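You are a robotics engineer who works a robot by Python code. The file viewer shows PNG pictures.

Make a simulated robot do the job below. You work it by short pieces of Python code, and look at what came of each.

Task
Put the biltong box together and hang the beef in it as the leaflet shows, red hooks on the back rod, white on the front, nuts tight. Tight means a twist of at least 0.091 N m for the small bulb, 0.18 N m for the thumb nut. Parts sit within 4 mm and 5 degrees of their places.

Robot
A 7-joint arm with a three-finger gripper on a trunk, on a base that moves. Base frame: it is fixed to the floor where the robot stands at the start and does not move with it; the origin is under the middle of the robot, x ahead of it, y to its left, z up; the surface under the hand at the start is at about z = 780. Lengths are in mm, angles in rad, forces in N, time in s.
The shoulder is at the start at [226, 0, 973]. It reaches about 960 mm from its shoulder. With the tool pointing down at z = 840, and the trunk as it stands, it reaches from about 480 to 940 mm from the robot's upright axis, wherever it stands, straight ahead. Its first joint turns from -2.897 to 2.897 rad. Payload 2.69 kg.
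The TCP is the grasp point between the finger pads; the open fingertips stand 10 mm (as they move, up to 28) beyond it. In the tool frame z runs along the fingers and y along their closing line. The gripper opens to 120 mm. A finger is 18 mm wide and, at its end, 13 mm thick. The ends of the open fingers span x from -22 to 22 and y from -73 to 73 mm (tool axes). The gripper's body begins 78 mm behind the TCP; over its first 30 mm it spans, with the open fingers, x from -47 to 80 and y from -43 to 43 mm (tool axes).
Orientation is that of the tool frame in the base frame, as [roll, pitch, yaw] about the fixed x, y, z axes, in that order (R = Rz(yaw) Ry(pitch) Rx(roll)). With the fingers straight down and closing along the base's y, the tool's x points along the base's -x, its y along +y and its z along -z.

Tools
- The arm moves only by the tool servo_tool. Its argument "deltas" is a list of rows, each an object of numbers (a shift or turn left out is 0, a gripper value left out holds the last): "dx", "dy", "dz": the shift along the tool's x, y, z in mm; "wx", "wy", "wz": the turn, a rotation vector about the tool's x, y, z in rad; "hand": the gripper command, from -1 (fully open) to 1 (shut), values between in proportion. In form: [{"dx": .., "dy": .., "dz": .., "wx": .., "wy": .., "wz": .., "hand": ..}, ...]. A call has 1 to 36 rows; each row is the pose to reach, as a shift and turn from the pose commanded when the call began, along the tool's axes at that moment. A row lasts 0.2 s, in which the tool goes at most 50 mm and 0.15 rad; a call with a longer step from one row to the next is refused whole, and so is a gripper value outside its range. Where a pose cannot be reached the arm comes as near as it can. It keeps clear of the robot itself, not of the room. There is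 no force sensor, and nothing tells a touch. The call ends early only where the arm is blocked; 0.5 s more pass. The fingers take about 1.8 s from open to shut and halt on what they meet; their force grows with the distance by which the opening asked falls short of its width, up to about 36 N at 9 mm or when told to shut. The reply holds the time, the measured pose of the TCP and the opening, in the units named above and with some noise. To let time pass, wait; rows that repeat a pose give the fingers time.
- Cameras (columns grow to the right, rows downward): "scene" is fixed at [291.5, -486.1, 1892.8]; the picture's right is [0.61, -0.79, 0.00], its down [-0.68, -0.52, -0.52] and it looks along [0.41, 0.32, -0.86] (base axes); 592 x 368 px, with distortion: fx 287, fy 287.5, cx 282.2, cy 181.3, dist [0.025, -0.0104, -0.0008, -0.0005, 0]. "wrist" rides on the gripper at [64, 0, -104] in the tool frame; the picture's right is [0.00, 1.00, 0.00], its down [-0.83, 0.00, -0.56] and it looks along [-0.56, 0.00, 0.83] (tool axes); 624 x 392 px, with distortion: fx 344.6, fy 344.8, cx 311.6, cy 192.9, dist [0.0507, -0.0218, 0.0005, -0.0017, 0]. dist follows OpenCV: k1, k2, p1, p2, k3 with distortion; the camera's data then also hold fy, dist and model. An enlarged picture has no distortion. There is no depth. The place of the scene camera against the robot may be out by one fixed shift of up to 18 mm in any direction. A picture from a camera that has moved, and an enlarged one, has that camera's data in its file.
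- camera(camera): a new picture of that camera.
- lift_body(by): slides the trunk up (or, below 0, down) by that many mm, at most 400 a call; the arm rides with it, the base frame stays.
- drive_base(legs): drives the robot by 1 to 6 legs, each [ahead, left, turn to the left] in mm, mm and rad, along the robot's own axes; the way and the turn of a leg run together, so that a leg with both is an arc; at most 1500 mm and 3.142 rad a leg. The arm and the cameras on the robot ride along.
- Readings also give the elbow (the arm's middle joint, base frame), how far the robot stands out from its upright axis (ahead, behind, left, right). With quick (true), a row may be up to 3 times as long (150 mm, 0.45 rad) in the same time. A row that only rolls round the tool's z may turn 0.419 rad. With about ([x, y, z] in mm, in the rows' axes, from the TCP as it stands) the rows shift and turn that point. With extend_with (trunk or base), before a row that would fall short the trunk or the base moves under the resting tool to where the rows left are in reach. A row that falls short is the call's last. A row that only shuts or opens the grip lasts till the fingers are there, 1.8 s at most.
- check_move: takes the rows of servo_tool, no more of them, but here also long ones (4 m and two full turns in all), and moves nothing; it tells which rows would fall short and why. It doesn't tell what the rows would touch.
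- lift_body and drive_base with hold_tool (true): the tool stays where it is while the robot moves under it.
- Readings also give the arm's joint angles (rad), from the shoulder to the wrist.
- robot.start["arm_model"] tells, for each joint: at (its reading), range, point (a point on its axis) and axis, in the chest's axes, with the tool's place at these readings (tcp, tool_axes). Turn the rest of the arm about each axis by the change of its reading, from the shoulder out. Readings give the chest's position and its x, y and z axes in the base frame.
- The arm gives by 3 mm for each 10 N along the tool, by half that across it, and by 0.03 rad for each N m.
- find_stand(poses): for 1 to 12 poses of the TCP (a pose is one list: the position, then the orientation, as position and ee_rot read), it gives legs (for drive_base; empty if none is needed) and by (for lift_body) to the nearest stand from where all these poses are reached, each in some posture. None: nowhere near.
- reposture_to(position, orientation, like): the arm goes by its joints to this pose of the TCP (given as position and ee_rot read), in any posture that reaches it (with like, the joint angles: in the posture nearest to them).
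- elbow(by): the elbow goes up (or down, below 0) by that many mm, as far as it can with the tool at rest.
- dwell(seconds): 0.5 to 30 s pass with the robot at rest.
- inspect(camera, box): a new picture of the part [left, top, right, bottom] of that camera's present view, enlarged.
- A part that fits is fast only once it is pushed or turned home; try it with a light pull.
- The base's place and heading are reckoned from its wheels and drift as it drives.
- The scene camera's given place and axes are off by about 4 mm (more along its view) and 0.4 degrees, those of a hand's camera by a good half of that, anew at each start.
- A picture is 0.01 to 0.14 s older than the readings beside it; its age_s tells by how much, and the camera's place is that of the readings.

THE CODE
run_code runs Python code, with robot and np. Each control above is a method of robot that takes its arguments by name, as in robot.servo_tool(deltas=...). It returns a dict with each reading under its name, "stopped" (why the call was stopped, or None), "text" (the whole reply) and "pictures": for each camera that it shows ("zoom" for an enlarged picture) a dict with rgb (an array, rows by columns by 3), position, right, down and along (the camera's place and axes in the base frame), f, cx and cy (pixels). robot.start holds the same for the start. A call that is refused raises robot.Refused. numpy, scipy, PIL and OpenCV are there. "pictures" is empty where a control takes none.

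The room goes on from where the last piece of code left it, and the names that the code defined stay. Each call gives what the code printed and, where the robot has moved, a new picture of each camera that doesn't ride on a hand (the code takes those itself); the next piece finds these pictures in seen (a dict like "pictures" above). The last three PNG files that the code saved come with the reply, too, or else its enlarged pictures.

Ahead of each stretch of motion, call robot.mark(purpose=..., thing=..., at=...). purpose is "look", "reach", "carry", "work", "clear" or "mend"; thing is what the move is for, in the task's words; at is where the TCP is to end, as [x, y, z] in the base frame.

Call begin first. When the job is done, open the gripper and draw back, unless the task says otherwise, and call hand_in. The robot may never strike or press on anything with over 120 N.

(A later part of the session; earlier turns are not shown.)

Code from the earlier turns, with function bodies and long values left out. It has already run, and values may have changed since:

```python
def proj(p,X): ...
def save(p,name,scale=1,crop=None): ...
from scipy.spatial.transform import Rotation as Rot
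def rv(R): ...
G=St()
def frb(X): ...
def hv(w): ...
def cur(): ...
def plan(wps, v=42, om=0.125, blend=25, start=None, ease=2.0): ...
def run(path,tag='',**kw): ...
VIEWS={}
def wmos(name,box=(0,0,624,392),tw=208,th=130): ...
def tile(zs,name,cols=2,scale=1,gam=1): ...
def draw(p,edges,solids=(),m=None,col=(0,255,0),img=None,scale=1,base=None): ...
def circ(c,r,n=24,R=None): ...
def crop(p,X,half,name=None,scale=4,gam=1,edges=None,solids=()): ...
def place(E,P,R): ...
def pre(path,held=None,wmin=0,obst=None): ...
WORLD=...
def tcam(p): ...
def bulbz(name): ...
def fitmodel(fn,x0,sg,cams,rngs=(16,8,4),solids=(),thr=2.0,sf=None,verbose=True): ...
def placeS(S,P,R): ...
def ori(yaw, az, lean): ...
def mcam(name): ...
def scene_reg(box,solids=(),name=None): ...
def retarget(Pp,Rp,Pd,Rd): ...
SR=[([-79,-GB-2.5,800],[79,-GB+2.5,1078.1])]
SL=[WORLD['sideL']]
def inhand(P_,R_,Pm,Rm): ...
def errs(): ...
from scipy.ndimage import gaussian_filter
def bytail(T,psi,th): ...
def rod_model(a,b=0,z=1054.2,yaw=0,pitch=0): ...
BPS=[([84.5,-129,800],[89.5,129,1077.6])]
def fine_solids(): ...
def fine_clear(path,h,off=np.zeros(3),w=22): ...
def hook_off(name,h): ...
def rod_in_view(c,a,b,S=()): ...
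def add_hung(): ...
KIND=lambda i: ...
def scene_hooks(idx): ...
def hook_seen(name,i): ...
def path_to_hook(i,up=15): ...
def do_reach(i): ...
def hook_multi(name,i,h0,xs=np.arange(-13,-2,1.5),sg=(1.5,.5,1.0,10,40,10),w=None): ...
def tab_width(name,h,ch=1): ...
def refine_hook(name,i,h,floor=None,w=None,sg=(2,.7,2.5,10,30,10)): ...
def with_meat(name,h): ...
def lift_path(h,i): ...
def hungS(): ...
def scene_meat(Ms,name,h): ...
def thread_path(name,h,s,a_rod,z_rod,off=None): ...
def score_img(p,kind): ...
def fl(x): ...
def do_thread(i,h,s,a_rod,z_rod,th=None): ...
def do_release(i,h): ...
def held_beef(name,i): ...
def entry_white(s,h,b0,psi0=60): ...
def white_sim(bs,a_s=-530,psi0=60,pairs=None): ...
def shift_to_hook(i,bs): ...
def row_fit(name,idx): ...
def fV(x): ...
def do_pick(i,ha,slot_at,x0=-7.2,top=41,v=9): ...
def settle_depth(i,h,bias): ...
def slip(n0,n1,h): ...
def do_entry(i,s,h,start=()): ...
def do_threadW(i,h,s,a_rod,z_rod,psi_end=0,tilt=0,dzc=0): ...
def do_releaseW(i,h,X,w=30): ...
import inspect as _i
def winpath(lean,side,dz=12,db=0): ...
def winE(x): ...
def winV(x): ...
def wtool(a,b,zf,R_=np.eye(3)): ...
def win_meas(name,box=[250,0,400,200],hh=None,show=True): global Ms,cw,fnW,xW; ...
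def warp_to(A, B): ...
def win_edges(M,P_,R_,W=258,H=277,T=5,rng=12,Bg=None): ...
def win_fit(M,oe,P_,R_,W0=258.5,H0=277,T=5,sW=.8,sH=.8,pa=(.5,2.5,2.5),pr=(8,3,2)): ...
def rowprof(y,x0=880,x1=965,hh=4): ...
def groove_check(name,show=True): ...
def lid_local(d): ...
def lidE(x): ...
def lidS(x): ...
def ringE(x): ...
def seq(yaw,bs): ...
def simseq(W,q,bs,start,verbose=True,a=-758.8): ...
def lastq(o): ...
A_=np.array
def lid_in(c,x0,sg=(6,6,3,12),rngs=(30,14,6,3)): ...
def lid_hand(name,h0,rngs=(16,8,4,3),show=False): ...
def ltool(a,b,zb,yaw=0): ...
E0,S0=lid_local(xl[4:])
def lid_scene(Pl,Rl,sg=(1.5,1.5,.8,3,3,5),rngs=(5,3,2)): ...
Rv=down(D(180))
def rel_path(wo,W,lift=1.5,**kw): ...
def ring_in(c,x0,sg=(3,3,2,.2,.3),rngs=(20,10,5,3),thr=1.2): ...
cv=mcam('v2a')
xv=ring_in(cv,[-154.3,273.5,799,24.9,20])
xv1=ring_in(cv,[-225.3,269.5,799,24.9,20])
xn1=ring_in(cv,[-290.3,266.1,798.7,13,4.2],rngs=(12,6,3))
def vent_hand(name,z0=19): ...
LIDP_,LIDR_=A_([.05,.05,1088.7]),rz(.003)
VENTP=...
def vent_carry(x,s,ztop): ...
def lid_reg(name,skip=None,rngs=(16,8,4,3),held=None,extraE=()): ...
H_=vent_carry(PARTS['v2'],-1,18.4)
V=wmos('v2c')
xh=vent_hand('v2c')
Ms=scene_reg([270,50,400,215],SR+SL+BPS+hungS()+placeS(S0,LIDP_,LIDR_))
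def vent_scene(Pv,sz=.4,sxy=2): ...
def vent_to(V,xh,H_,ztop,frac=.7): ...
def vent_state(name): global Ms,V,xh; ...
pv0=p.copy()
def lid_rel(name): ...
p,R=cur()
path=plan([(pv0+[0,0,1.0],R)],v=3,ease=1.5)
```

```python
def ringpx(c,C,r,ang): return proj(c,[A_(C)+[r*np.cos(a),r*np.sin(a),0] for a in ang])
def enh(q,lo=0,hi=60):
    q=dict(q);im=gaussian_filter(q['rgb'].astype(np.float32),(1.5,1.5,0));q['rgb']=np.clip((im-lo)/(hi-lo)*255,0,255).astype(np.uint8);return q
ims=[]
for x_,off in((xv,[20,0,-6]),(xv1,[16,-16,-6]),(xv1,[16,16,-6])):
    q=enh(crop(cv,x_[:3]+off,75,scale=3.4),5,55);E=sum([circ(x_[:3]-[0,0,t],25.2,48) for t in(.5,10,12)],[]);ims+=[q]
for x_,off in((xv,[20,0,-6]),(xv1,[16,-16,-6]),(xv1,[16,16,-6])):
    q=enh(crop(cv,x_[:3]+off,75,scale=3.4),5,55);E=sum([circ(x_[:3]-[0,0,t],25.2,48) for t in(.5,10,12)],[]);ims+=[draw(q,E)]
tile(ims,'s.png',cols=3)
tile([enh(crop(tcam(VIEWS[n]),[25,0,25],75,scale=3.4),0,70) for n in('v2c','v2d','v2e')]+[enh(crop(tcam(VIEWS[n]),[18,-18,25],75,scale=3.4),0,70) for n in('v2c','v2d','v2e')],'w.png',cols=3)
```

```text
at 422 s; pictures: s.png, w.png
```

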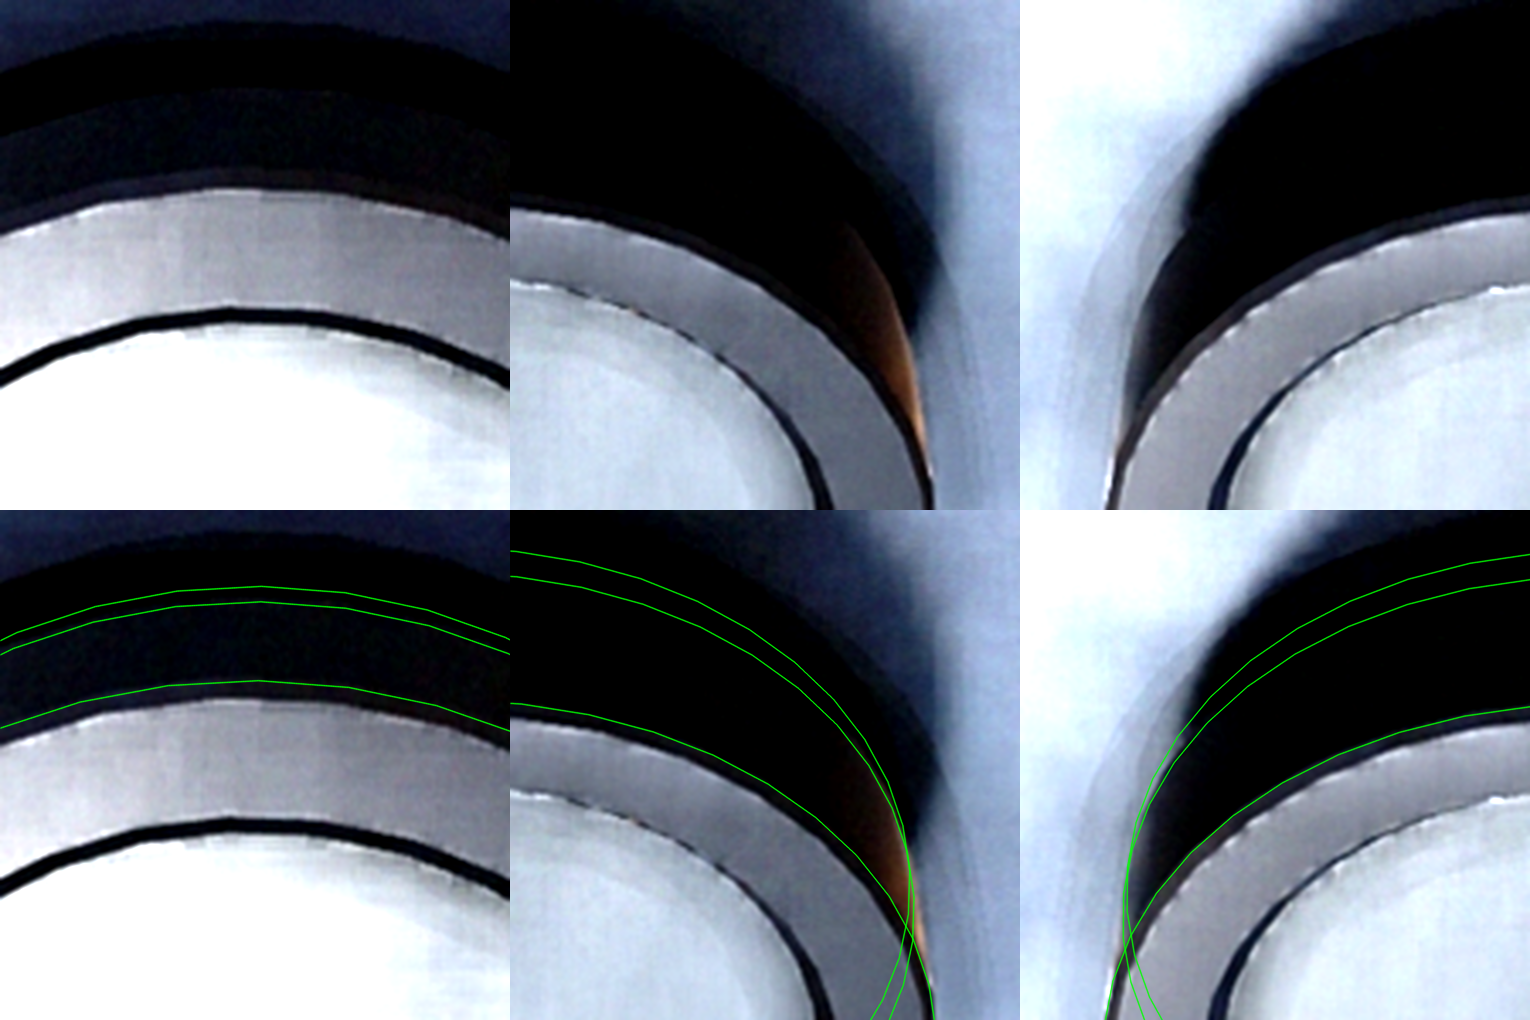

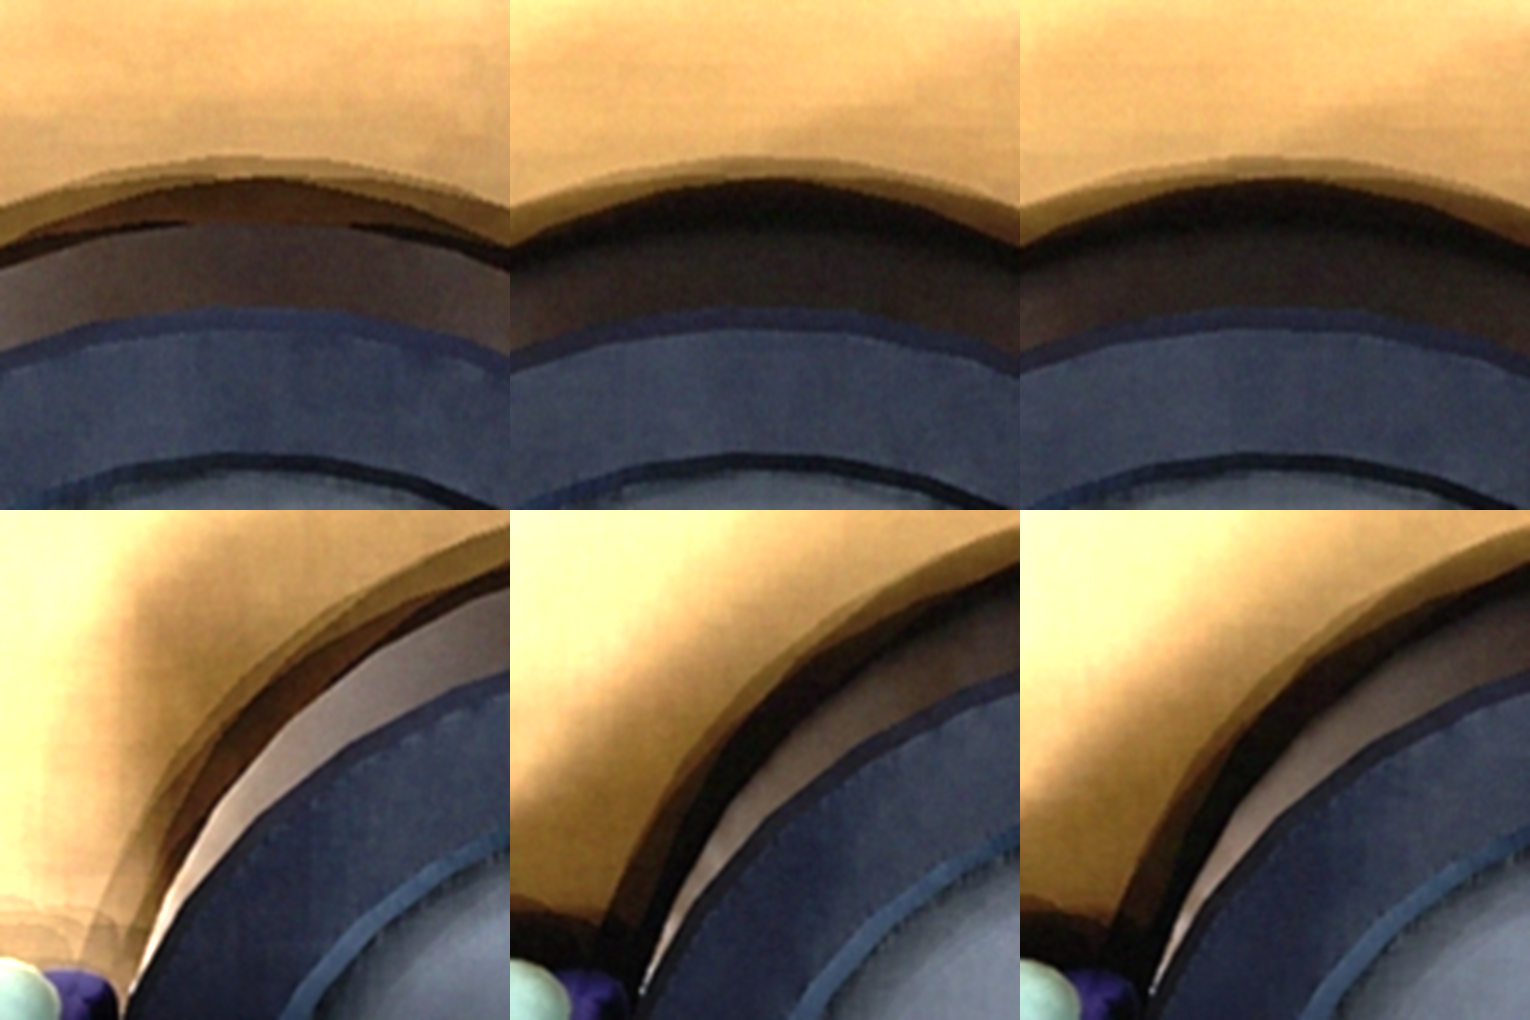

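```python
p,R=cur();path=plan([(pv0+[.3,-.1,-13],R)],v=3.5,ease=1.5);assert run(path,'press');Pv=vent_state('v2g');lid_rel('v2g')
```

```text
press t=423.4 tcp(box) [  -1.8  -73.7 1118. ] err [-0.   1.3 16. ] rerr(mrad) [-0.2 -8.1  3.3] w=49.4 q=[-0.64, 2.1, 1.37, 1.27, 1.1, 1.89, -0.77] E [-265.  135. 1222.] chestz 1040 stop=None
fit [153] [0.29] [0.024, -0.068, 18.361, -3.198, 2.265] sd [0.092, 0.031, 0.203, 4.84, 4.893]
reg n=143 med=0.46 in=0.73 x=[ 0.5  0.9 15.5  0.7 -2.4  3.7] sd=[0.3 0.6 0.1 2.4 1.1 3.2]
 true tool [  -1.1  -74.2 1117.3] true-cmd [ 0.7  0.8 15.3] [ 0.7 -2.4  3.7] true-meas [ 0.7 -0.5 -0.7] [0.9 5.7 0.4]
vent top [-1.07, -74.2, 1098.94]
reg n=347 med=0.30 in=0.84 x=[ 0.2 -0.1 -0.  -0.2 -0.1  0.4] sd=[0.5 0.5 0.6 0.5 0.5 0.5]
 scene shift px [-0.2  0.1]
fit [151] [0.4] [0.365, -0.388, -0.158, 0.207, -4.87, 1.393] sd [0.084, 0.051, 0.101, 1.545, 0.688, 1.919]
at 423 s; pictures: scene, s.png
```

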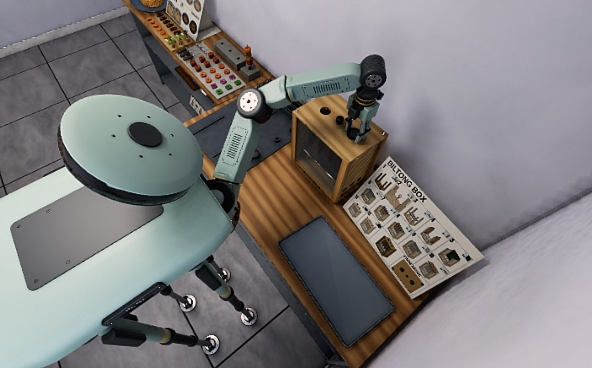

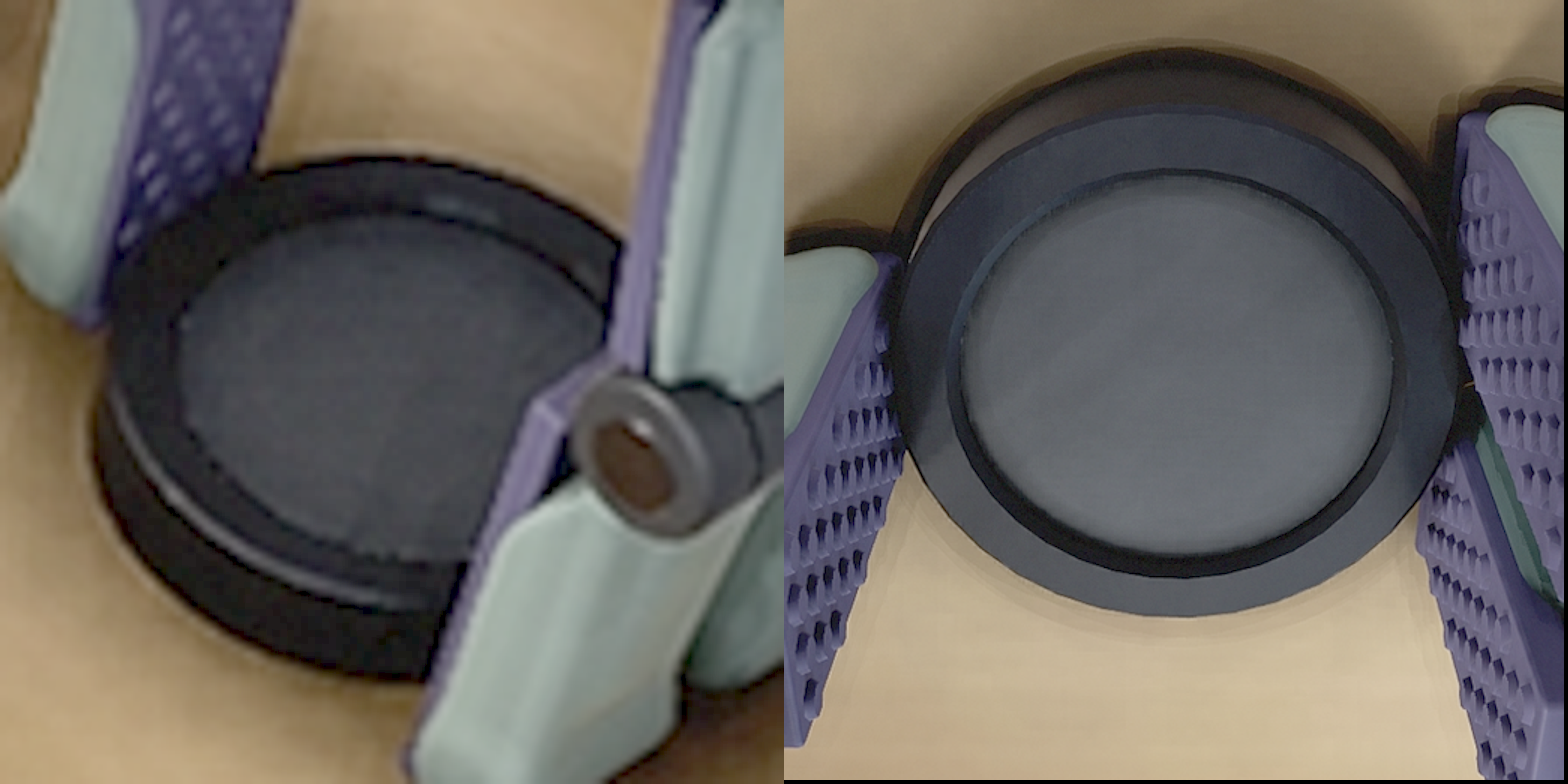

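```python
p,R=cur();p1=pv0+[.3,-.1,-1.2];WORLD['ventR']=([-25,-100,1088],[25,-50,1099.4])
g=A_([xv1[0]+.3,xv1[1],817.0-1.8])
W=[(p1+[0,0,44],R,60),(A_([-62,215,1160.]),ori(180,205,12),62),(A_([-170,268,1010.]),ori(180,205,8),64),(g+[0,0,50],Rv,64),(g,Rv,62)]
h0=G.h;G.h=hv(60);pa=plan([(p1,R)],v=6,ease=1);pa=[(a,b,h0) for a,b,_ in pa]+[(p1,R,hv(60))];pb=plan(W,start=(p1,R),v=40,blend=14,ease=3);G.h=h0
r=pre(pa[-1:]+pb,wmin=60);assert 'every row' in r['text']
```

```text
sim: rows 23 maxerr 0.0 0.000 forearm axis clear 170 FL row 18 margins [1.07, 0.01, 1.05, 0.48, 1.31, 0.04, 2.24] q [-1.79, 1.56, 1.52, 2.09, 1.56, 1.62, -0.3] E [-580.  341. 1031.]
clear: ['fing/lid -4.3@0', 'fing/ventR 4.9@1', 'fing/v1 5.7@22', 'fing/table 6.8@22', 'fing/lknob 14.4@3', 'knuck/lknob 15.3@0', 'fing/sideR 16.7@0']
check: every row is in reach
at 423 s; pictures: scene
```

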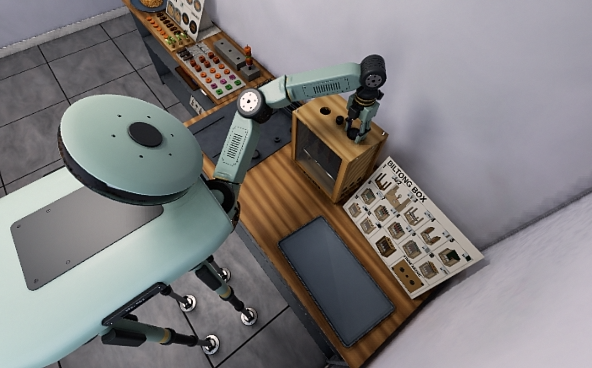

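```python
robot.mark(purpose='clear',thing='vent',at=frb(W[0][0]).tolist())
assert run(pa,'release')
robot.mark(purpose='reach',thing='vent',at=frb(g).tolist())
assert run(pb,'reach');V=wmos('v1a');xh=vent_hand('v1a');save(crop(tcam(V),[0,0,20],400,scale=1.1,gam=.45),'w.png')
Ms=scene_reg([235,70,400,215],SR+SL+BPS+hungS()+placeS(S0,LIDP_,LIDR_));Pf,Rf=lid_scene(LIDP_,LIDR_);xs=vent_scene(A_([0,-75,1099.3]))
tile([draw(crop(Ms,[0,-75,1095],60,scale=7,gam=.5),circ([.3,-75,1099.3],24.6,36)+circ([.3,-75,1088.7],25.1,36))],'s.png',cols=1)
```

```text
release t=424.6 tcp(box) [  -1.1  -74.5 1115.9] err [0.7 0.5 2.1] rerr(mrad) [ 3.  -0.1  2.3] w=59.9 q=[-0.63, 2.11, 1.37, 1.26, 1.09, 1.89, -0.77] E [-266.  135. 1220.] chestz 1038 stop=None
reach t=429.5 tcp(box) [-225.4  269.7  815.8] err [ 0.8 -0.1  0.6] rerr(mrad) [-1.6  2.   1.3] w=62.3 q=[-1.8, 1.61, 1.54, 2.09, 1.52, 1.58, -0.29] E [-582.  339. 1046.] chestz 1038 stop=None
fit [171] [0.33] [-0.39, -1.234, 18.574, -4.126, 0.126] sd [0.081, 0.028, 0.175, 4.591, 4.701]
reg n=342 med=0.30 in=0.88 x=[ 0.  -0.2  0.  -0.2 -0.   0.4] sd=[0.5 0.5 0.6 0.5 0.5 0.5]
 scene shift px [ 0.  -0.3]
fit [253] [0.26] [-0.067, -0.115, -0.046, -1.633, -0.757, -0.774] sd [0.404, 0.287, 0.526, 1.454, 1.674, 1.302]
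lid [-0.02, -0.07, 1088.65] [-1.6, -0.8, 2.2] holes-studs [[-0.32, -0.27, -20.04], [0.29, 0.11, -19.46]]
fit [116] [0.34] [0.331, -75.062, 1099.331] sd [0.353, 0.25, 0.392]
at 430 s; pictures: scene, w.png, s.png
```

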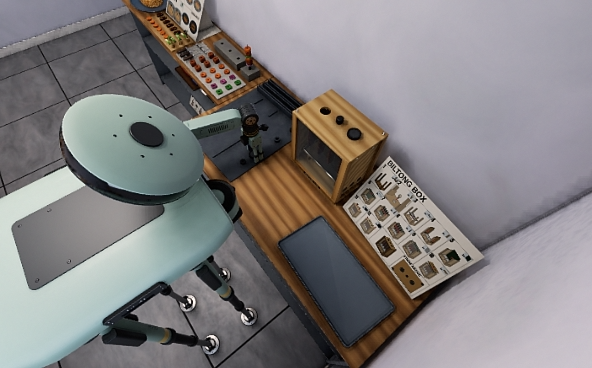

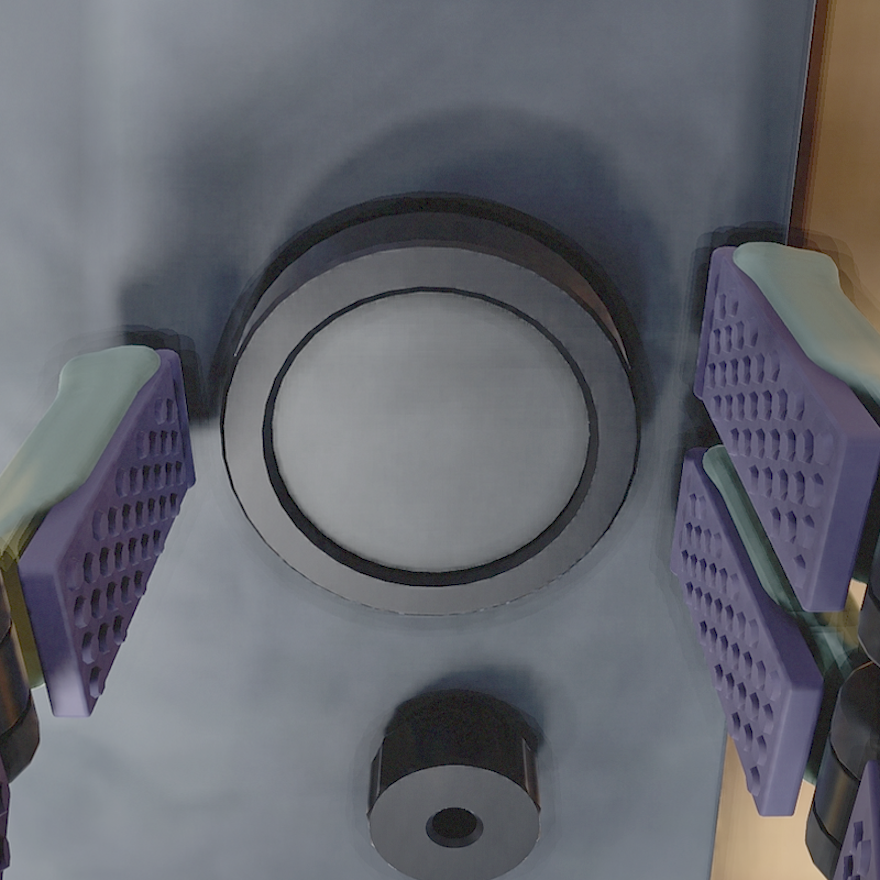

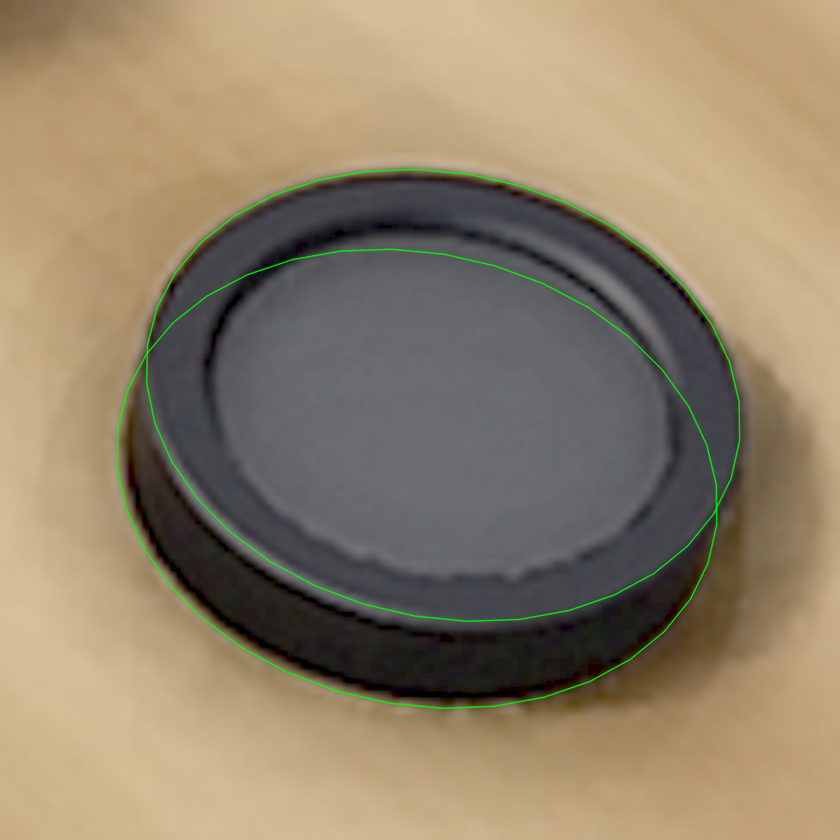

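```python
cn=mcam('v1a');xn1b=ring_in(cn,xn1,rngs=(12,6,3))
p,R=cur();g2=p+R@[xh[0],xh[1]+.1,0];path=[(g2,R,hv(58)),(g2,R,1.0)];assert run(path,'grasp');V=wmos('v1b',box=(208,0,416,260));xh=vent_hand('v1b');assert abs(xh[2]-18.4)<1.2 and 48<G.w<51
WORLD.pop('v1')
p,R=cur();H_=LIDP_+LIDR_@[0,75,0];hv_=H_+[-2.0,0,18.4+16.2+6-3.5]
W=[(p+[0,0,45],R),(A_([-165,268,1020.]),ori(180,205,8)),(A_([-58,215,1160.]),ori(180,205,12)),(A_([-8,90,1152.]),ori(180,205,2)),(hv_,Rv)]
path=plan(W,v=40,blend=18,ease=3);r=pre(path,held=VENTP,wmin=49);assert 'every row' in r['text']
robot.mark(purpose='carry',thing='vent',at=frb(H_+[0,0,29]).tolist());assert run(path,'carry')
Pv=vent_state('v1c');xs=vent_scene(Pv);print(H_)
```

```text
fit [100] [0.11] [-290.231, 267.096, 797.81, 12.891, 4.423] sd [1.302, 0.048, 1.233, 0.131, 0.074]
grasp t=430.6 tcp(box) [-226.1  270.1  816.7] err [ 0.4 -0.8  1.5] rerr(mrad) [-1.6  2.   1.3] w=49.3 q=[-1.8, 1.61, 1.54, 2.09, 1.52, 1.58, -0.29] E [-579.  340. 1049.] chestz 1038 stop=None
fit [155] [0.33] [-0.371, 0.015, 18.424, -2.831, 2.08] sd [0.096, 0.031, 0.205, 4.75, 5.158]
sim: rows 18 maxerr 0.0 0.000 forearm axis clear 169 FL row 3 margins [1.06, 0.03, 1.03, 0.47, 1.35, 0.07, 2.53] q [-0.88, 2.1, 1.36, 1.22, 1.12, 1.93, -0.47] E [-312.  198. 1221.]
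clear: ['held/table -0.3@0', 'held/lid 2.3@17', 'fing/table 7.4@0', 'fing/lid 10.0@17', 'held/tab7 20.3@17', 'held/tab3 23.5@17', 'fing/lknob 23.5@17']
check: every row is in reach
carry t=434.6 tcp(box) [  -3.1   74.2 1127.1] err [-1.  -0.9  1.3] rerr(mrad) [-0.6 -4.  -0.7] w=49.3 q=[-0.88, 2.07, 1.31, 1.22, 1.16, 1.96, -0.49] E [-306.  202. 1216.] chestz 1038 stop=None
fit [144] [0.28] [-0.353, 0.008, 18.374, 1.507, -0.178] sd [0.102, 0.033, 0.223, 4.993, 5.167]
reg n=135 med=0.24 in=0.80 x=[ 0.6 -1.3  3.4  0.6 -3.2 -2.9] sd=[0.2 0.4 0.1 1.6 1.  1.6]
 true tool [  -1.2   74.  1129. ] true-cmd [ 1.  -1.   3.2] [ 0.6 -3.2 -2.9] true-meas [ 1.9 -0.1  2. ] [ 1.2  0.8 -2.2]
vent top [-1.52, 74.04, 1110.66]
reg n=345 med=0.28 in=0.86 x=[ 0.2 -0.1  0.  -0.1 -0.1  0.4] sd=[0.5 0.5 0.6 0.5 0.5 0.5]
 scene shift px [-0.2  0.1]
fit [44] [0.48] [-1.012, 74.716, 1110.705] sd [0.416, 0.438, 0.392]
[  -0.2   75.  1088.7]
at 435 s; pictures: scene, s.png
```

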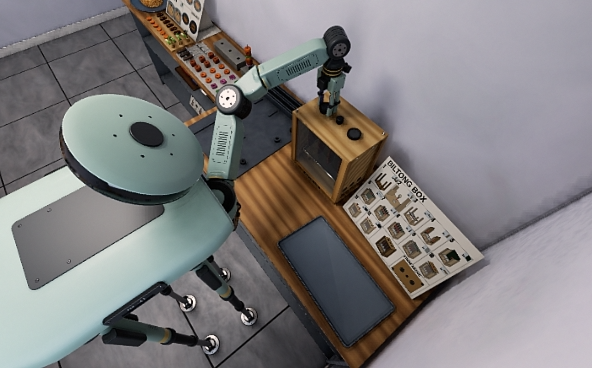

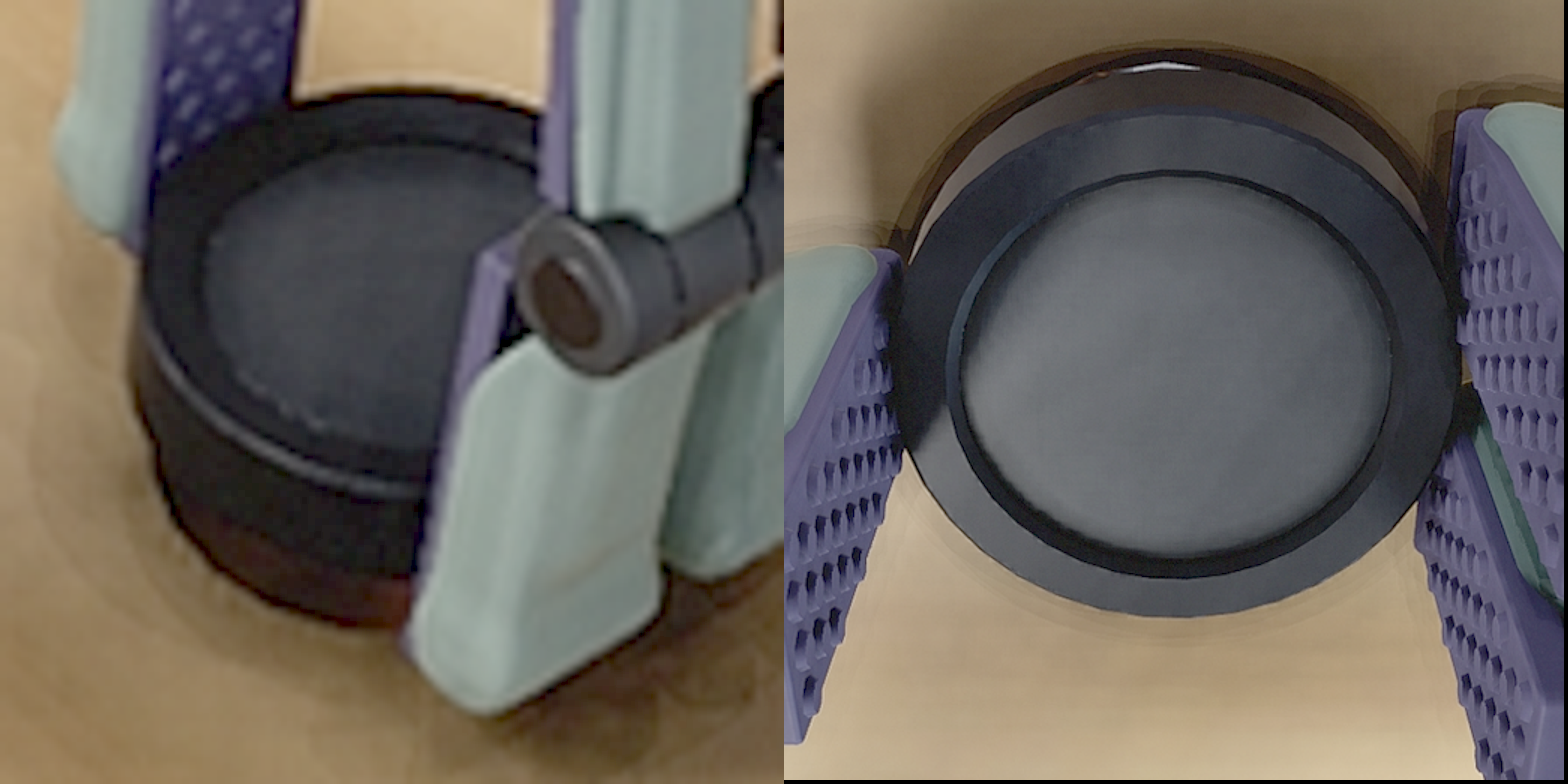

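```python
Ht=H_+[-.25,-.25,0]
t1,t2,t3=[vent_to(V,xh,Ht,z_) for z_ in(1106.5,1099.3,1099.3-6)]
path=plan([t1,t2],v=3.5,blend=1,ease=1.5);assert run(path,'ease');e,_=errs();pv0=cur()[0].copy()
if e[2]<4.2:
    robot.mark(purpose='work',thing='vent',at=frb(t2[0]).tolist());assert run(plan([t3],v=3,ease=1),'press')
Pv=vent_state('v1d')
```

```text
ease t=435.9 tcp(box) [  -1.6   76.7 1118.3] err [-0.5  0.9  3.8] rerr(mrad) [-0.2 -8.3 -0.7] w=49.3 q=[-0.89, 2.05, 1.31, 1.24, 1.17, 1.94, -0.49] E [-307.  204. 1207.] chestz 1038 stop=None
press t=436.6 tcp(box) [  -1.6   76.7 1118.2] err [-0.5  0.9  9.7] rerr(mrad) [ 1.  -8.3 -0.7] w=49.3 q=[-0.88, 2.05, 1.31, 1.24, 1.17, 1.94, -0.49] E [-310.  203. 1207.] chestz 1039 stop=None
fit [142] [0.29] [-0.352, 0.008, 18.382, 1.213, -0.792] sd [0.1, 0.033, 0.218, 5.105, 5.083]
reg n=158 med=0.36 in=0.74 x=[ 0.5 -0.5 10.4  1.6 -6.7 -2.6] sd=[0.2 0.3 0.1 1.6 0.9 1.6]
 true tool [   0.1   75.7 1118.4] true-cmd [ 1.2 -0.1  9.9] [ 1.6 -6.7 -2.6] true-meas [ 1.7 -1.1  0.2] [ 0.6  1.6 -2. ]
vent top [-0.17, 75.68, 1099.99]
reg n=343 med=0.28 in=0.85 x=[ 0.2 -0.1  0.  -0.1 -0.1  0.3] sd=[0.5 0.5 0.6 0.5 0.5 0.5]
 scene shift px [-0.2  0.2]
at 437 s; pictures: scene, s.png
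```

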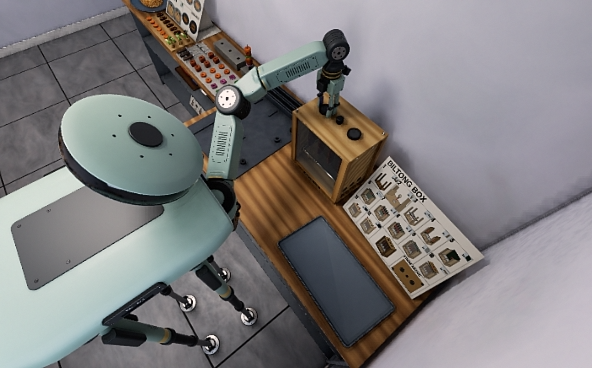

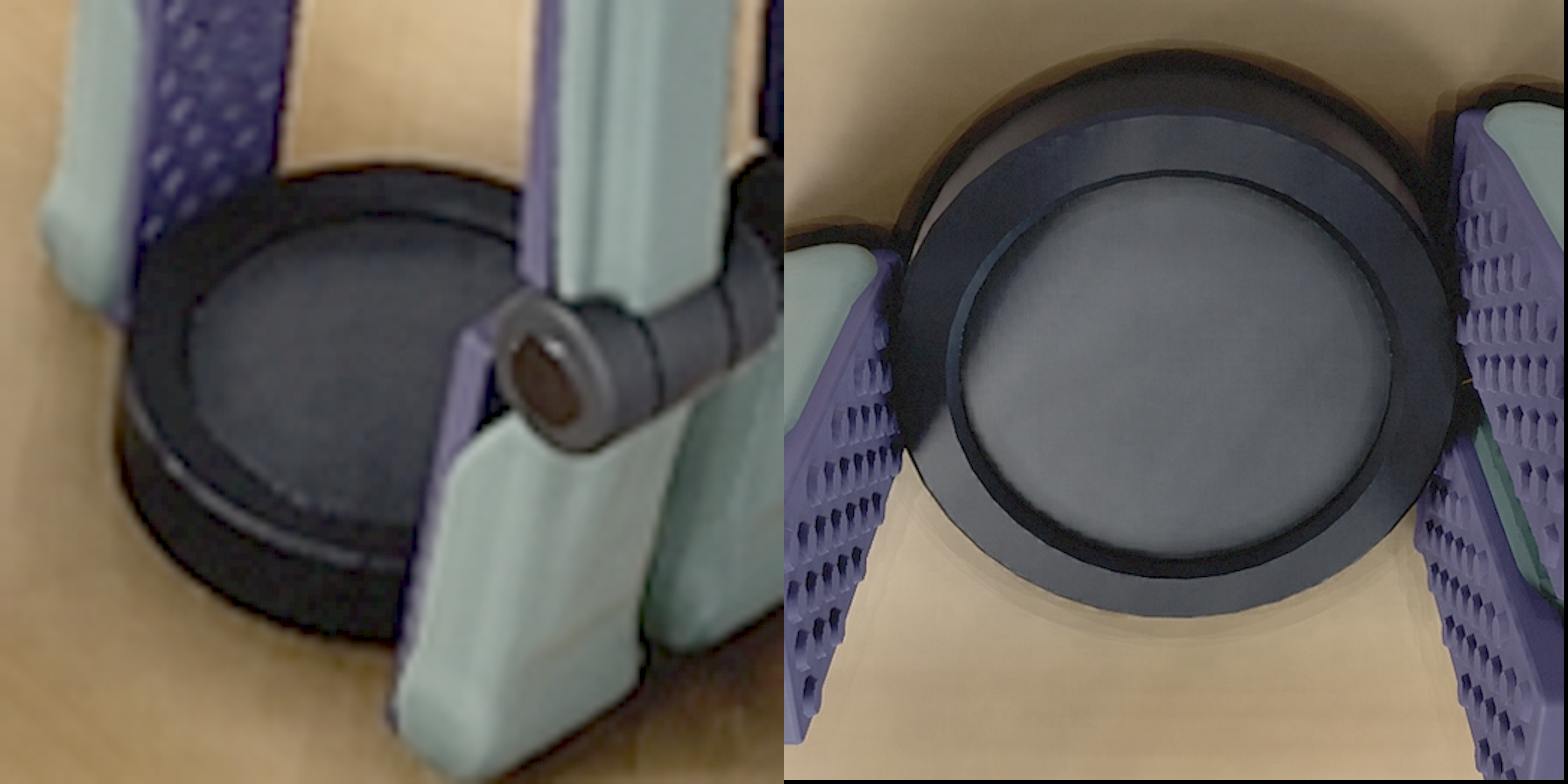

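```python
print(type(G.log),len(G.log));
for l in G.log[:45]: print(l if isinstance(l,str) else str(l)[:220])
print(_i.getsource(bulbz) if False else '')
```

```text
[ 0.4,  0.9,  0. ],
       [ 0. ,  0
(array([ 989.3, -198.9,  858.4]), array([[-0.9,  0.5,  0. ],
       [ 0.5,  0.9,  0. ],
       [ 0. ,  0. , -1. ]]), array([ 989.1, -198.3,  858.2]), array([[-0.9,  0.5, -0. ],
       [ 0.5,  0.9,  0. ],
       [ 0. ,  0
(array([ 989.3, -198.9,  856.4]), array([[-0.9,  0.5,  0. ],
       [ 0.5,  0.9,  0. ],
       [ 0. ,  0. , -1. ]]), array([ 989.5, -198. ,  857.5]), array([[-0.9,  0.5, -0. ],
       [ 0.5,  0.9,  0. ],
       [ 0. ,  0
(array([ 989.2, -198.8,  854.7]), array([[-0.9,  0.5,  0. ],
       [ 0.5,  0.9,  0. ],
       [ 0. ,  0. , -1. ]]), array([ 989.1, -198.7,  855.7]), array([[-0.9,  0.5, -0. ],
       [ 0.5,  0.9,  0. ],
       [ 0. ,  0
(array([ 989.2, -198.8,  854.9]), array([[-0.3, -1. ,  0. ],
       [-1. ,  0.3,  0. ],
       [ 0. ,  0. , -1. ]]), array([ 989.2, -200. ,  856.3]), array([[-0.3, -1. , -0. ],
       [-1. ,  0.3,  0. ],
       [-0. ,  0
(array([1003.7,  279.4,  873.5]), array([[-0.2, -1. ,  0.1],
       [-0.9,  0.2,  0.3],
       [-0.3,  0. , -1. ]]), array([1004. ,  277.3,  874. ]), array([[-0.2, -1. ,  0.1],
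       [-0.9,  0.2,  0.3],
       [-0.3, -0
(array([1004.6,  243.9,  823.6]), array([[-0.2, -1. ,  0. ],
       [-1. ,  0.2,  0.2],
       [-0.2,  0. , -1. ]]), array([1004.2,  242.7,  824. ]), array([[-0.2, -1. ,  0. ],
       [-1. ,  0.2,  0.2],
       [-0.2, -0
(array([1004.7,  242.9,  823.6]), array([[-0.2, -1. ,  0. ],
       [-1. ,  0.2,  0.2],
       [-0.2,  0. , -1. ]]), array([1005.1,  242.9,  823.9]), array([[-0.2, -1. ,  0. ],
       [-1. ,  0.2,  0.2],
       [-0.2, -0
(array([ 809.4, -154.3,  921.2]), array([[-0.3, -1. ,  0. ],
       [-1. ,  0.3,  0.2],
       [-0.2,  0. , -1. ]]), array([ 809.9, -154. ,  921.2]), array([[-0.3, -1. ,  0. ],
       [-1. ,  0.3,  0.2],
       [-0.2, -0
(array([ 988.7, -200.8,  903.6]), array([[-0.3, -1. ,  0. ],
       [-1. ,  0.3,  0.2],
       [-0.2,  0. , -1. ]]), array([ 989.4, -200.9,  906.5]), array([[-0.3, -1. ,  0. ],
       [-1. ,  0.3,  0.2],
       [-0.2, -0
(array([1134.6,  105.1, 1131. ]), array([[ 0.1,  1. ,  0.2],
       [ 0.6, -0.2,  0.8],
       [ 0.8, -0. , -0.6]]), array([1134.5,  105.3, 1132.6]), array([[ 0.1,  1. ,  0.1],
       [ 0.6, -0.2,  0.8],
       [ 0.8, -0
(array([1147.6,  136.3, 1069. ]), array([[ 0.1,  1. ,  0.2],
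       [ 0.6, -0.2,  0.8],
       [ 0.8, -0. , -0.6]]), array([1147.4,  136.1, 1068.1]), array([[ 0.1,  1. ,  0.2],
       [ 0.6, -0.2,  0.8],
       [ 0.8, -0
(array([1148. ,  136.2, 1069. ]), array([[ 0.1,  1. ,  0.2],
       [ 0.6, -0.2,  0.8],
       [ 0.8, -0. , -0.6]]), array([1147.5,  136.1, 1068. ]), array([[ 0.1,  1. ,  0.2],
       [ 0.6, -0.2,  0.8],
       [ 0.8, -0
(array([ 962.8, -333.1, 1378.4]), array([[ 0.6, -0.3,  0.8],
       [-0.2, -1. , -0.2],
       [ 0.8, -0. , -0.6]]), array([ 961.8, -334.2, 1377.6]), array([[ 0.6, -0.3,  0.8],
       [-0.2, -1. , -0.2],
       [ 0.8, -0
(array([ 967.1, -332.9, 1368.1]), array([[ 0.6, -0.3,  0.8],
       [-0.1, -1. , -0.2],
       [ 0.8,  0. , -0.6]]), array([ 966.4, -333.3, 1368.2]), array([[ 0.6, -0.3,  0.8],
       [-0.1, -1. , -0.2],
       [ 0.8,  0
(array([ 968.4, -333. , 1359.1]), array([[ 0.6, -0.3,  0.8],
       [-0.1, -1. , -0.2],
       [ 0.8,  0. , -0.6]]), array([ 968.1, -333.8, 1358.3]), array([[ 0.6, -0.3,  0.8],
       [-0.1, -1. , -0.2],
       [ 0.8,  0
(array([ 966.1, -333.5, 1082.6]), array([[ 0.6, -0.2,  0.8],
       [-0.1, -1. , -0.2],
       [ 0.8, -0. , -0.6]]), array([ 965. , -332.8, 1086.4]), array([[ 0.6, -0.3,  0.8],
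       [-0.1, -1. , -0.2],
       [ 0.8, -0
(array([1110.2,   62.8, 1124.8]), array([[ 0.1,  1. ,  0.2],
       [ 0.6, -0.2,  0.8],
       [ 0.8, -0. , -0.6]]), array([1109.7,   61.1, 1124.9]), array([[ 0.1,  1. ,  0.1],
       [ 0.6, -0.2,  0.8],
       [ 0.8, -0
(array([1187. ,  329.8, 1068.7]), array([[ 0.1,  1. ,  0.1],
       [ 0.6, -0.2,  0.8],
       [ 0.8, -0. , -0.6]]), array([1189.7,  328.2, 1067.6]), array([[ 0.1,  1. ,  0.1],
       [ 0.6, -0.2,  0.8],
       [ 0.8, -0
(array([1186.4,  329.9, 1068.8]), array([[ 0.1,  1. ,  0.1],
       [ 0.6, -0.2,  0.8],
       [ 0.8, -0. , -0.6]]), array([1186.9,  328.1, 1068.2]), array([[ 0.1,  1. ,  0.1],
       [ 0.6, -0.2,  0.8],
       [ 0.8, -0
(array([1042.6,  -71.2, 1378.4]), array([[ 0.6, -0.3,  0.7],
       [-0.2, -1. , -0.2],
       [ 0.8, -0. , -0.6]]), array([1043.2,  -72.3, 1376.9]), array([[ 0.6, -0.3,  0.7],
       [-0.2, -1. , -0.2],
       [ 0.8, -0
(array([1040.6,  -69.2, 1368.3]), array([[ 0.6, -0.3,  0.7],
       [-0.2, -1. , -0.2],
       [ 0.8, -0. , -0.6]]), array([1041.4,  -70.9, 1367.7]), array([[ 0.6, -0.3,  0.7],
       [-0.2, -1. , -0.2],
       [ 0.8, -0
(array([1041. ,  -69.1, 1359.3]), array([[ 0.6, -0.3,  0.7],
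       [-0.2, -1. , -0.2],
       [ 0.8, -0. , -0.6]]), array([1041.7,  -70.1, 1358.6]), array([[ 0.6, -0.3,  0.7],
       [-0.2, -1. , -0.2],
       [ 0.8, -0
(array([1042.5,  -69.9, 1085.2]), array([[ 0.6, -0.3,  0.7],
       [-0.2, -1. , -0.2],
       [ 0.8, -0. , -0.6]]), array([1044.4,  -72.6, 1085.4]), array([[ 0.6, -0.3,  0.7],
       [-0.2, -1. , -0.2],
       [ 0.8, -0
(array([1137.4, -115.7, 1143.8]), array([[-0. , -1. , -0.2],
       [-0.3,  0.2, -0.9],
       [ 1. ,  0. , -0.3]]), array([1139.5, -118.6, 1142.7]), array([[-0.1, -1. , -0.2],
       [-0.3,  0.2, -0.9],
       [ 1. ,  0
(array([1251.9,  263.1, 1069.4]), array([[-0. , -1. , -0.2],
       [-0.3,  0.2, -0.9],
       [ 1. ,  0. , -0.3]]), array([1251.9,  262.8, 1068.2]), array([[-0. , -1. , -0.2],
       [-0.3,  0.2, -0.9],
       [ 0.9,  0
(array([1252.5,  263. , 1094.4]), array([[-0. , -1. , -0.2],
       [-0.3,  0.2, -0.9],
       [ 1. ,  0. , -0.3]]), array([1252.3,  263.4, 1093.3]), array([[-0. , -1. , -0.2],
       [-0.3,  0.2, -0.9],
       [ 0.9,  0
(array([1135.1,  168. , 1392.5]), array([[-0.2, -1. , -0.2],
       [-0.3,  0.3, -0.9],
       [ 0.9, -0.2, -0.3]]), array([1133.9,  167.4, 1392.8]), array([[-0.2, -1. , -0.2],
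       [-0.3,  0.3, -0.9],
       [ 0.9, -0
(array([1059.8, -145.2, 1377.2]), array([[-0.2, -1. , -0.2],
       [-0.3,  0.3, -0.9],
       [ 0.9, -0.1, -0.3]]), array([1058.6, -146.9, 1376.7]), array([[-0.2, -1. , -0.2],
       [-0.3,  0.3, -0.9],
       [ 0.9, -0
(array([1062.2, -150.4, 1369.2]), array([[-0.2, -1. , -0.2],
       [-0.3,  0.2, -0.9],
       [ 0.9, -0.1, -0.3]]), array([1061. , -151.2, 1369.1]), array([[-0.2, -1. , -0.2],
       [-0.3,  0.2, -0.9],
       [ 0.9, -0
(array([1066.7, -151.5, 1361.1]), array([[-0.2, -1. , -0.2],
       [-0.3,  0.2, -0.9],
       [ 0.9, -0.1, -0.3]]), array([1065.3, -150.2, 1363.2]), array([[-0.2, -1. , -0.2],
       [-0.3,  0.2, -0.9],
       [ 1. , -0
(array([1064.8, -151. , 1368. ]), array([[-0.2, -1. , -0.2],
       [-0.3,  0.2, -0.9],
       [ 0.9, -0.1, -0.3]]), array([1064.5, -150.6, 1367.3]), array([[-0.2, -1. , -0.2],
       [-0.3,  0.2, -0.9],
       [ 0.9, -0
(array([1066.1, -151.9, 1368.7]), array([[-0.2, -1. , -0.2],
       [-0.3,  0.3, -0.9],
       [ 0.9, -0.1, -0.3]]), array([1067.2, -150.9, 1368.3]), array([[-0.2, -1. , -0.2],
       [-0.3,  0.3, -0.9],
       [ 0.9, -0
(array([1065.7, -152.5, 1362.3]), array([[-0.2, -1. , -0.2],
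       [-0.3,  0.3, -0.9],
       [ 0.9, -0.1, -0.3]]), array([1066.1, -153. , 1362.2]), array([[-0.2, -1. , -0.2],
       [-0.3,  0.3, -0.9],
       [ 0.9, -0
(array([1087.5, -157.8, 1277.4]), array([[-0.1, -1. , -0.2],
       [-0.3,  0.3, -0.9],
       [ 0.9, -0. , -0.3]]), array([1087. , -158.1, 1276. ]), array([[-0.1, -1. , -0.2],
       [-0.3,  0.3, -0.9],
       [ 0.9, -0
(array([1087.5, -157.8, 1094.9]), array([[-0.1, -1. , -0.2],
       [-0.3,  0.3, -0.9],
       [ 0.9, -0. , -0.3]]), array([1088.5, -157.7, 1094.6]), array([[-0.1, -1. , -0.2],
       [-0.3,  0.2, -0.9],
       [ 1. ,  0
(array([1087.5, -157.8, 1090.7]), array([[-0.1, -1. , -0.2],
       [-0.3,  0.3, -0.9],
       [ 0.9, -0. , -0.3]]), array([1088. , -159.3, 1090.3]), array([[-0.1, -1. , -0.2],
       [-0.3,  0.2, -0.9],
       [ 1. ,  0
at 437 s; pictures: none, as the robot has not moved
```

```python
p,R=cur();p1=pv0+[0,-.3,.3];WORLD['ventL']=([-25,50,1088],[25,100,1099.6])
g=A_([xn1b[0]-.6,xn1b[1]+.6,797.9+17.8-1.0])
W=[(p1+[0,0,30],R,60),(A_([-70,220,1150.]),ori(180,205,14),52),(A_([-205,266,990.]),ori(180,215,9),44),(g+[0,0,50],Rv,42),(g,Rv,40)]
h0=G.h;G.h=hv(60);pa=plan([(p1,R)],v=6,ease=1);pa=[(a,b,h0) for a,b,_ in pa]+[(p1,R,hv(60))];pb=plan(W,start=(p1,R),v=40,blend=14,ease=3);G.h=h0
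r=pre(pa[-1:]+pb,wmin=40);assert 'every row' in r['text']
robot.mark(purpose='clear',thing='vent',at=frb(W[0][0]).tolist())
assert run(pa,'release')
robot.mark(purpose='reach',thing='thumb nut',at=frb(g).tolist())
assert run(pb,'reach');V=wmos('n1a')
def nut_hand(name,z0=18,show=False,rngs=(24,12,5,3),x0=(0,0)):
    ct=tcam(VIEWS[name]);fn=lambda x:circ(x[:3],12.89,30)+circ(x[:3],4.4,14)
    x,ms=fitmodel(fn,[*x0,z0],[3,3,3],[ct],rngs=rngs,thr=1.2)
    if show: q=crop(ct,[0,0,20],220,scale=1.8,gam=.45);tile([q,draw(q,fn(x))],'w.png')
    return x
xn=nut_hand('n1a',show=True)
Ms=scene_reg([235,70,400,215],SR+SL+BPS+hungS()+placeS(S0,LIDP_,LIDR_));Pf,Rf=lid_scene(LIDP_,LIDR_);vent_scene(A_([0,-75,1099.3]));vent_scene(A_([0,75,1099.3]));SCV=Ms
tile([crop(Ms,[0,0,1090],230,scale=2,gam=.7)],'s.png',cols=1)
```

```text
sim: rows 20 maxerr 0.0 0.000 forearm axis clear 181 FL row 0 margins [0.88, 0.07, 1.07, 0.32, 1.3, 0.03, 2.51] q [-1.99, 1.52, 1.5, 2.25, 1.57, 1.66, -0.26] E [-647.  325. 1018.]
clear: ['fing/ventL -5.5@0', 'fing/lid -3.9@0', 'fing/table 4.1@19', 'fing/n1 5.4@19', 'fing/tab6 15.8@0', 'fing/tab2 18.1@0', 'fing/lknob 18.5@0']
check: every row is in reach
release t=437.7 tcp(box) [   0.2   76.3 1117.4] err [1.3 0.8 2.6] rerr(mrad) [-0.2 -3.3  0.3] w=59.8 q=[-0.88, 2.05, 1.32, 1.23, 1.17, 1.94, -0.49] E [-307.  204. 1208.] chestz 1039 stop=None
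reach t=442.1 tcp(box) [-290.   268.4  816.3] err [0.8 0.7 1.6] rerr(mrad) [ 1.6 -4.  -1.7] w=39.2 q=[-1.99, 1.58, 1.52, 2.25, 1.53, 1.6, -0.26] E [-648.  323. 1036.] chestz 1037 stop=None
fit [85] [0.22] [-0.389, 0.374, 17.435] sd [0.15, 0.035, 0.298]
reg n=340 med=0.29 in=0.88 x=[ 0.  -0.2  0.  -0.2 -0.   0.4] sd=[0.5 0.5 0.6 0.5 0.5 0.5]
 scene shift px [ 0.  -0.2]
fit [236] [0.23] [0.118, -0.07, -0.145, -1.672, -0.901, -1.101] sd [0.407, 0.286, 0.529, 1.463, 1.687, 1.311]
lid [0.17, -0.02, 1088.56] [-1.7, -0.9, 1.9] holes-studs [[-0.08, -0.2, -20.15], [0.44, 0.13, -19.54]]
fit [115] [0.38] [0.369, -75.051, 1099.331] sd [0.354, 0.251, 0.392]
fit [115] [0.3] [0.129, 75.243, 1099.313] sd [0.357, 0.318, 0.39]
at 442 s; pictures: scene, w.png, s.png
```

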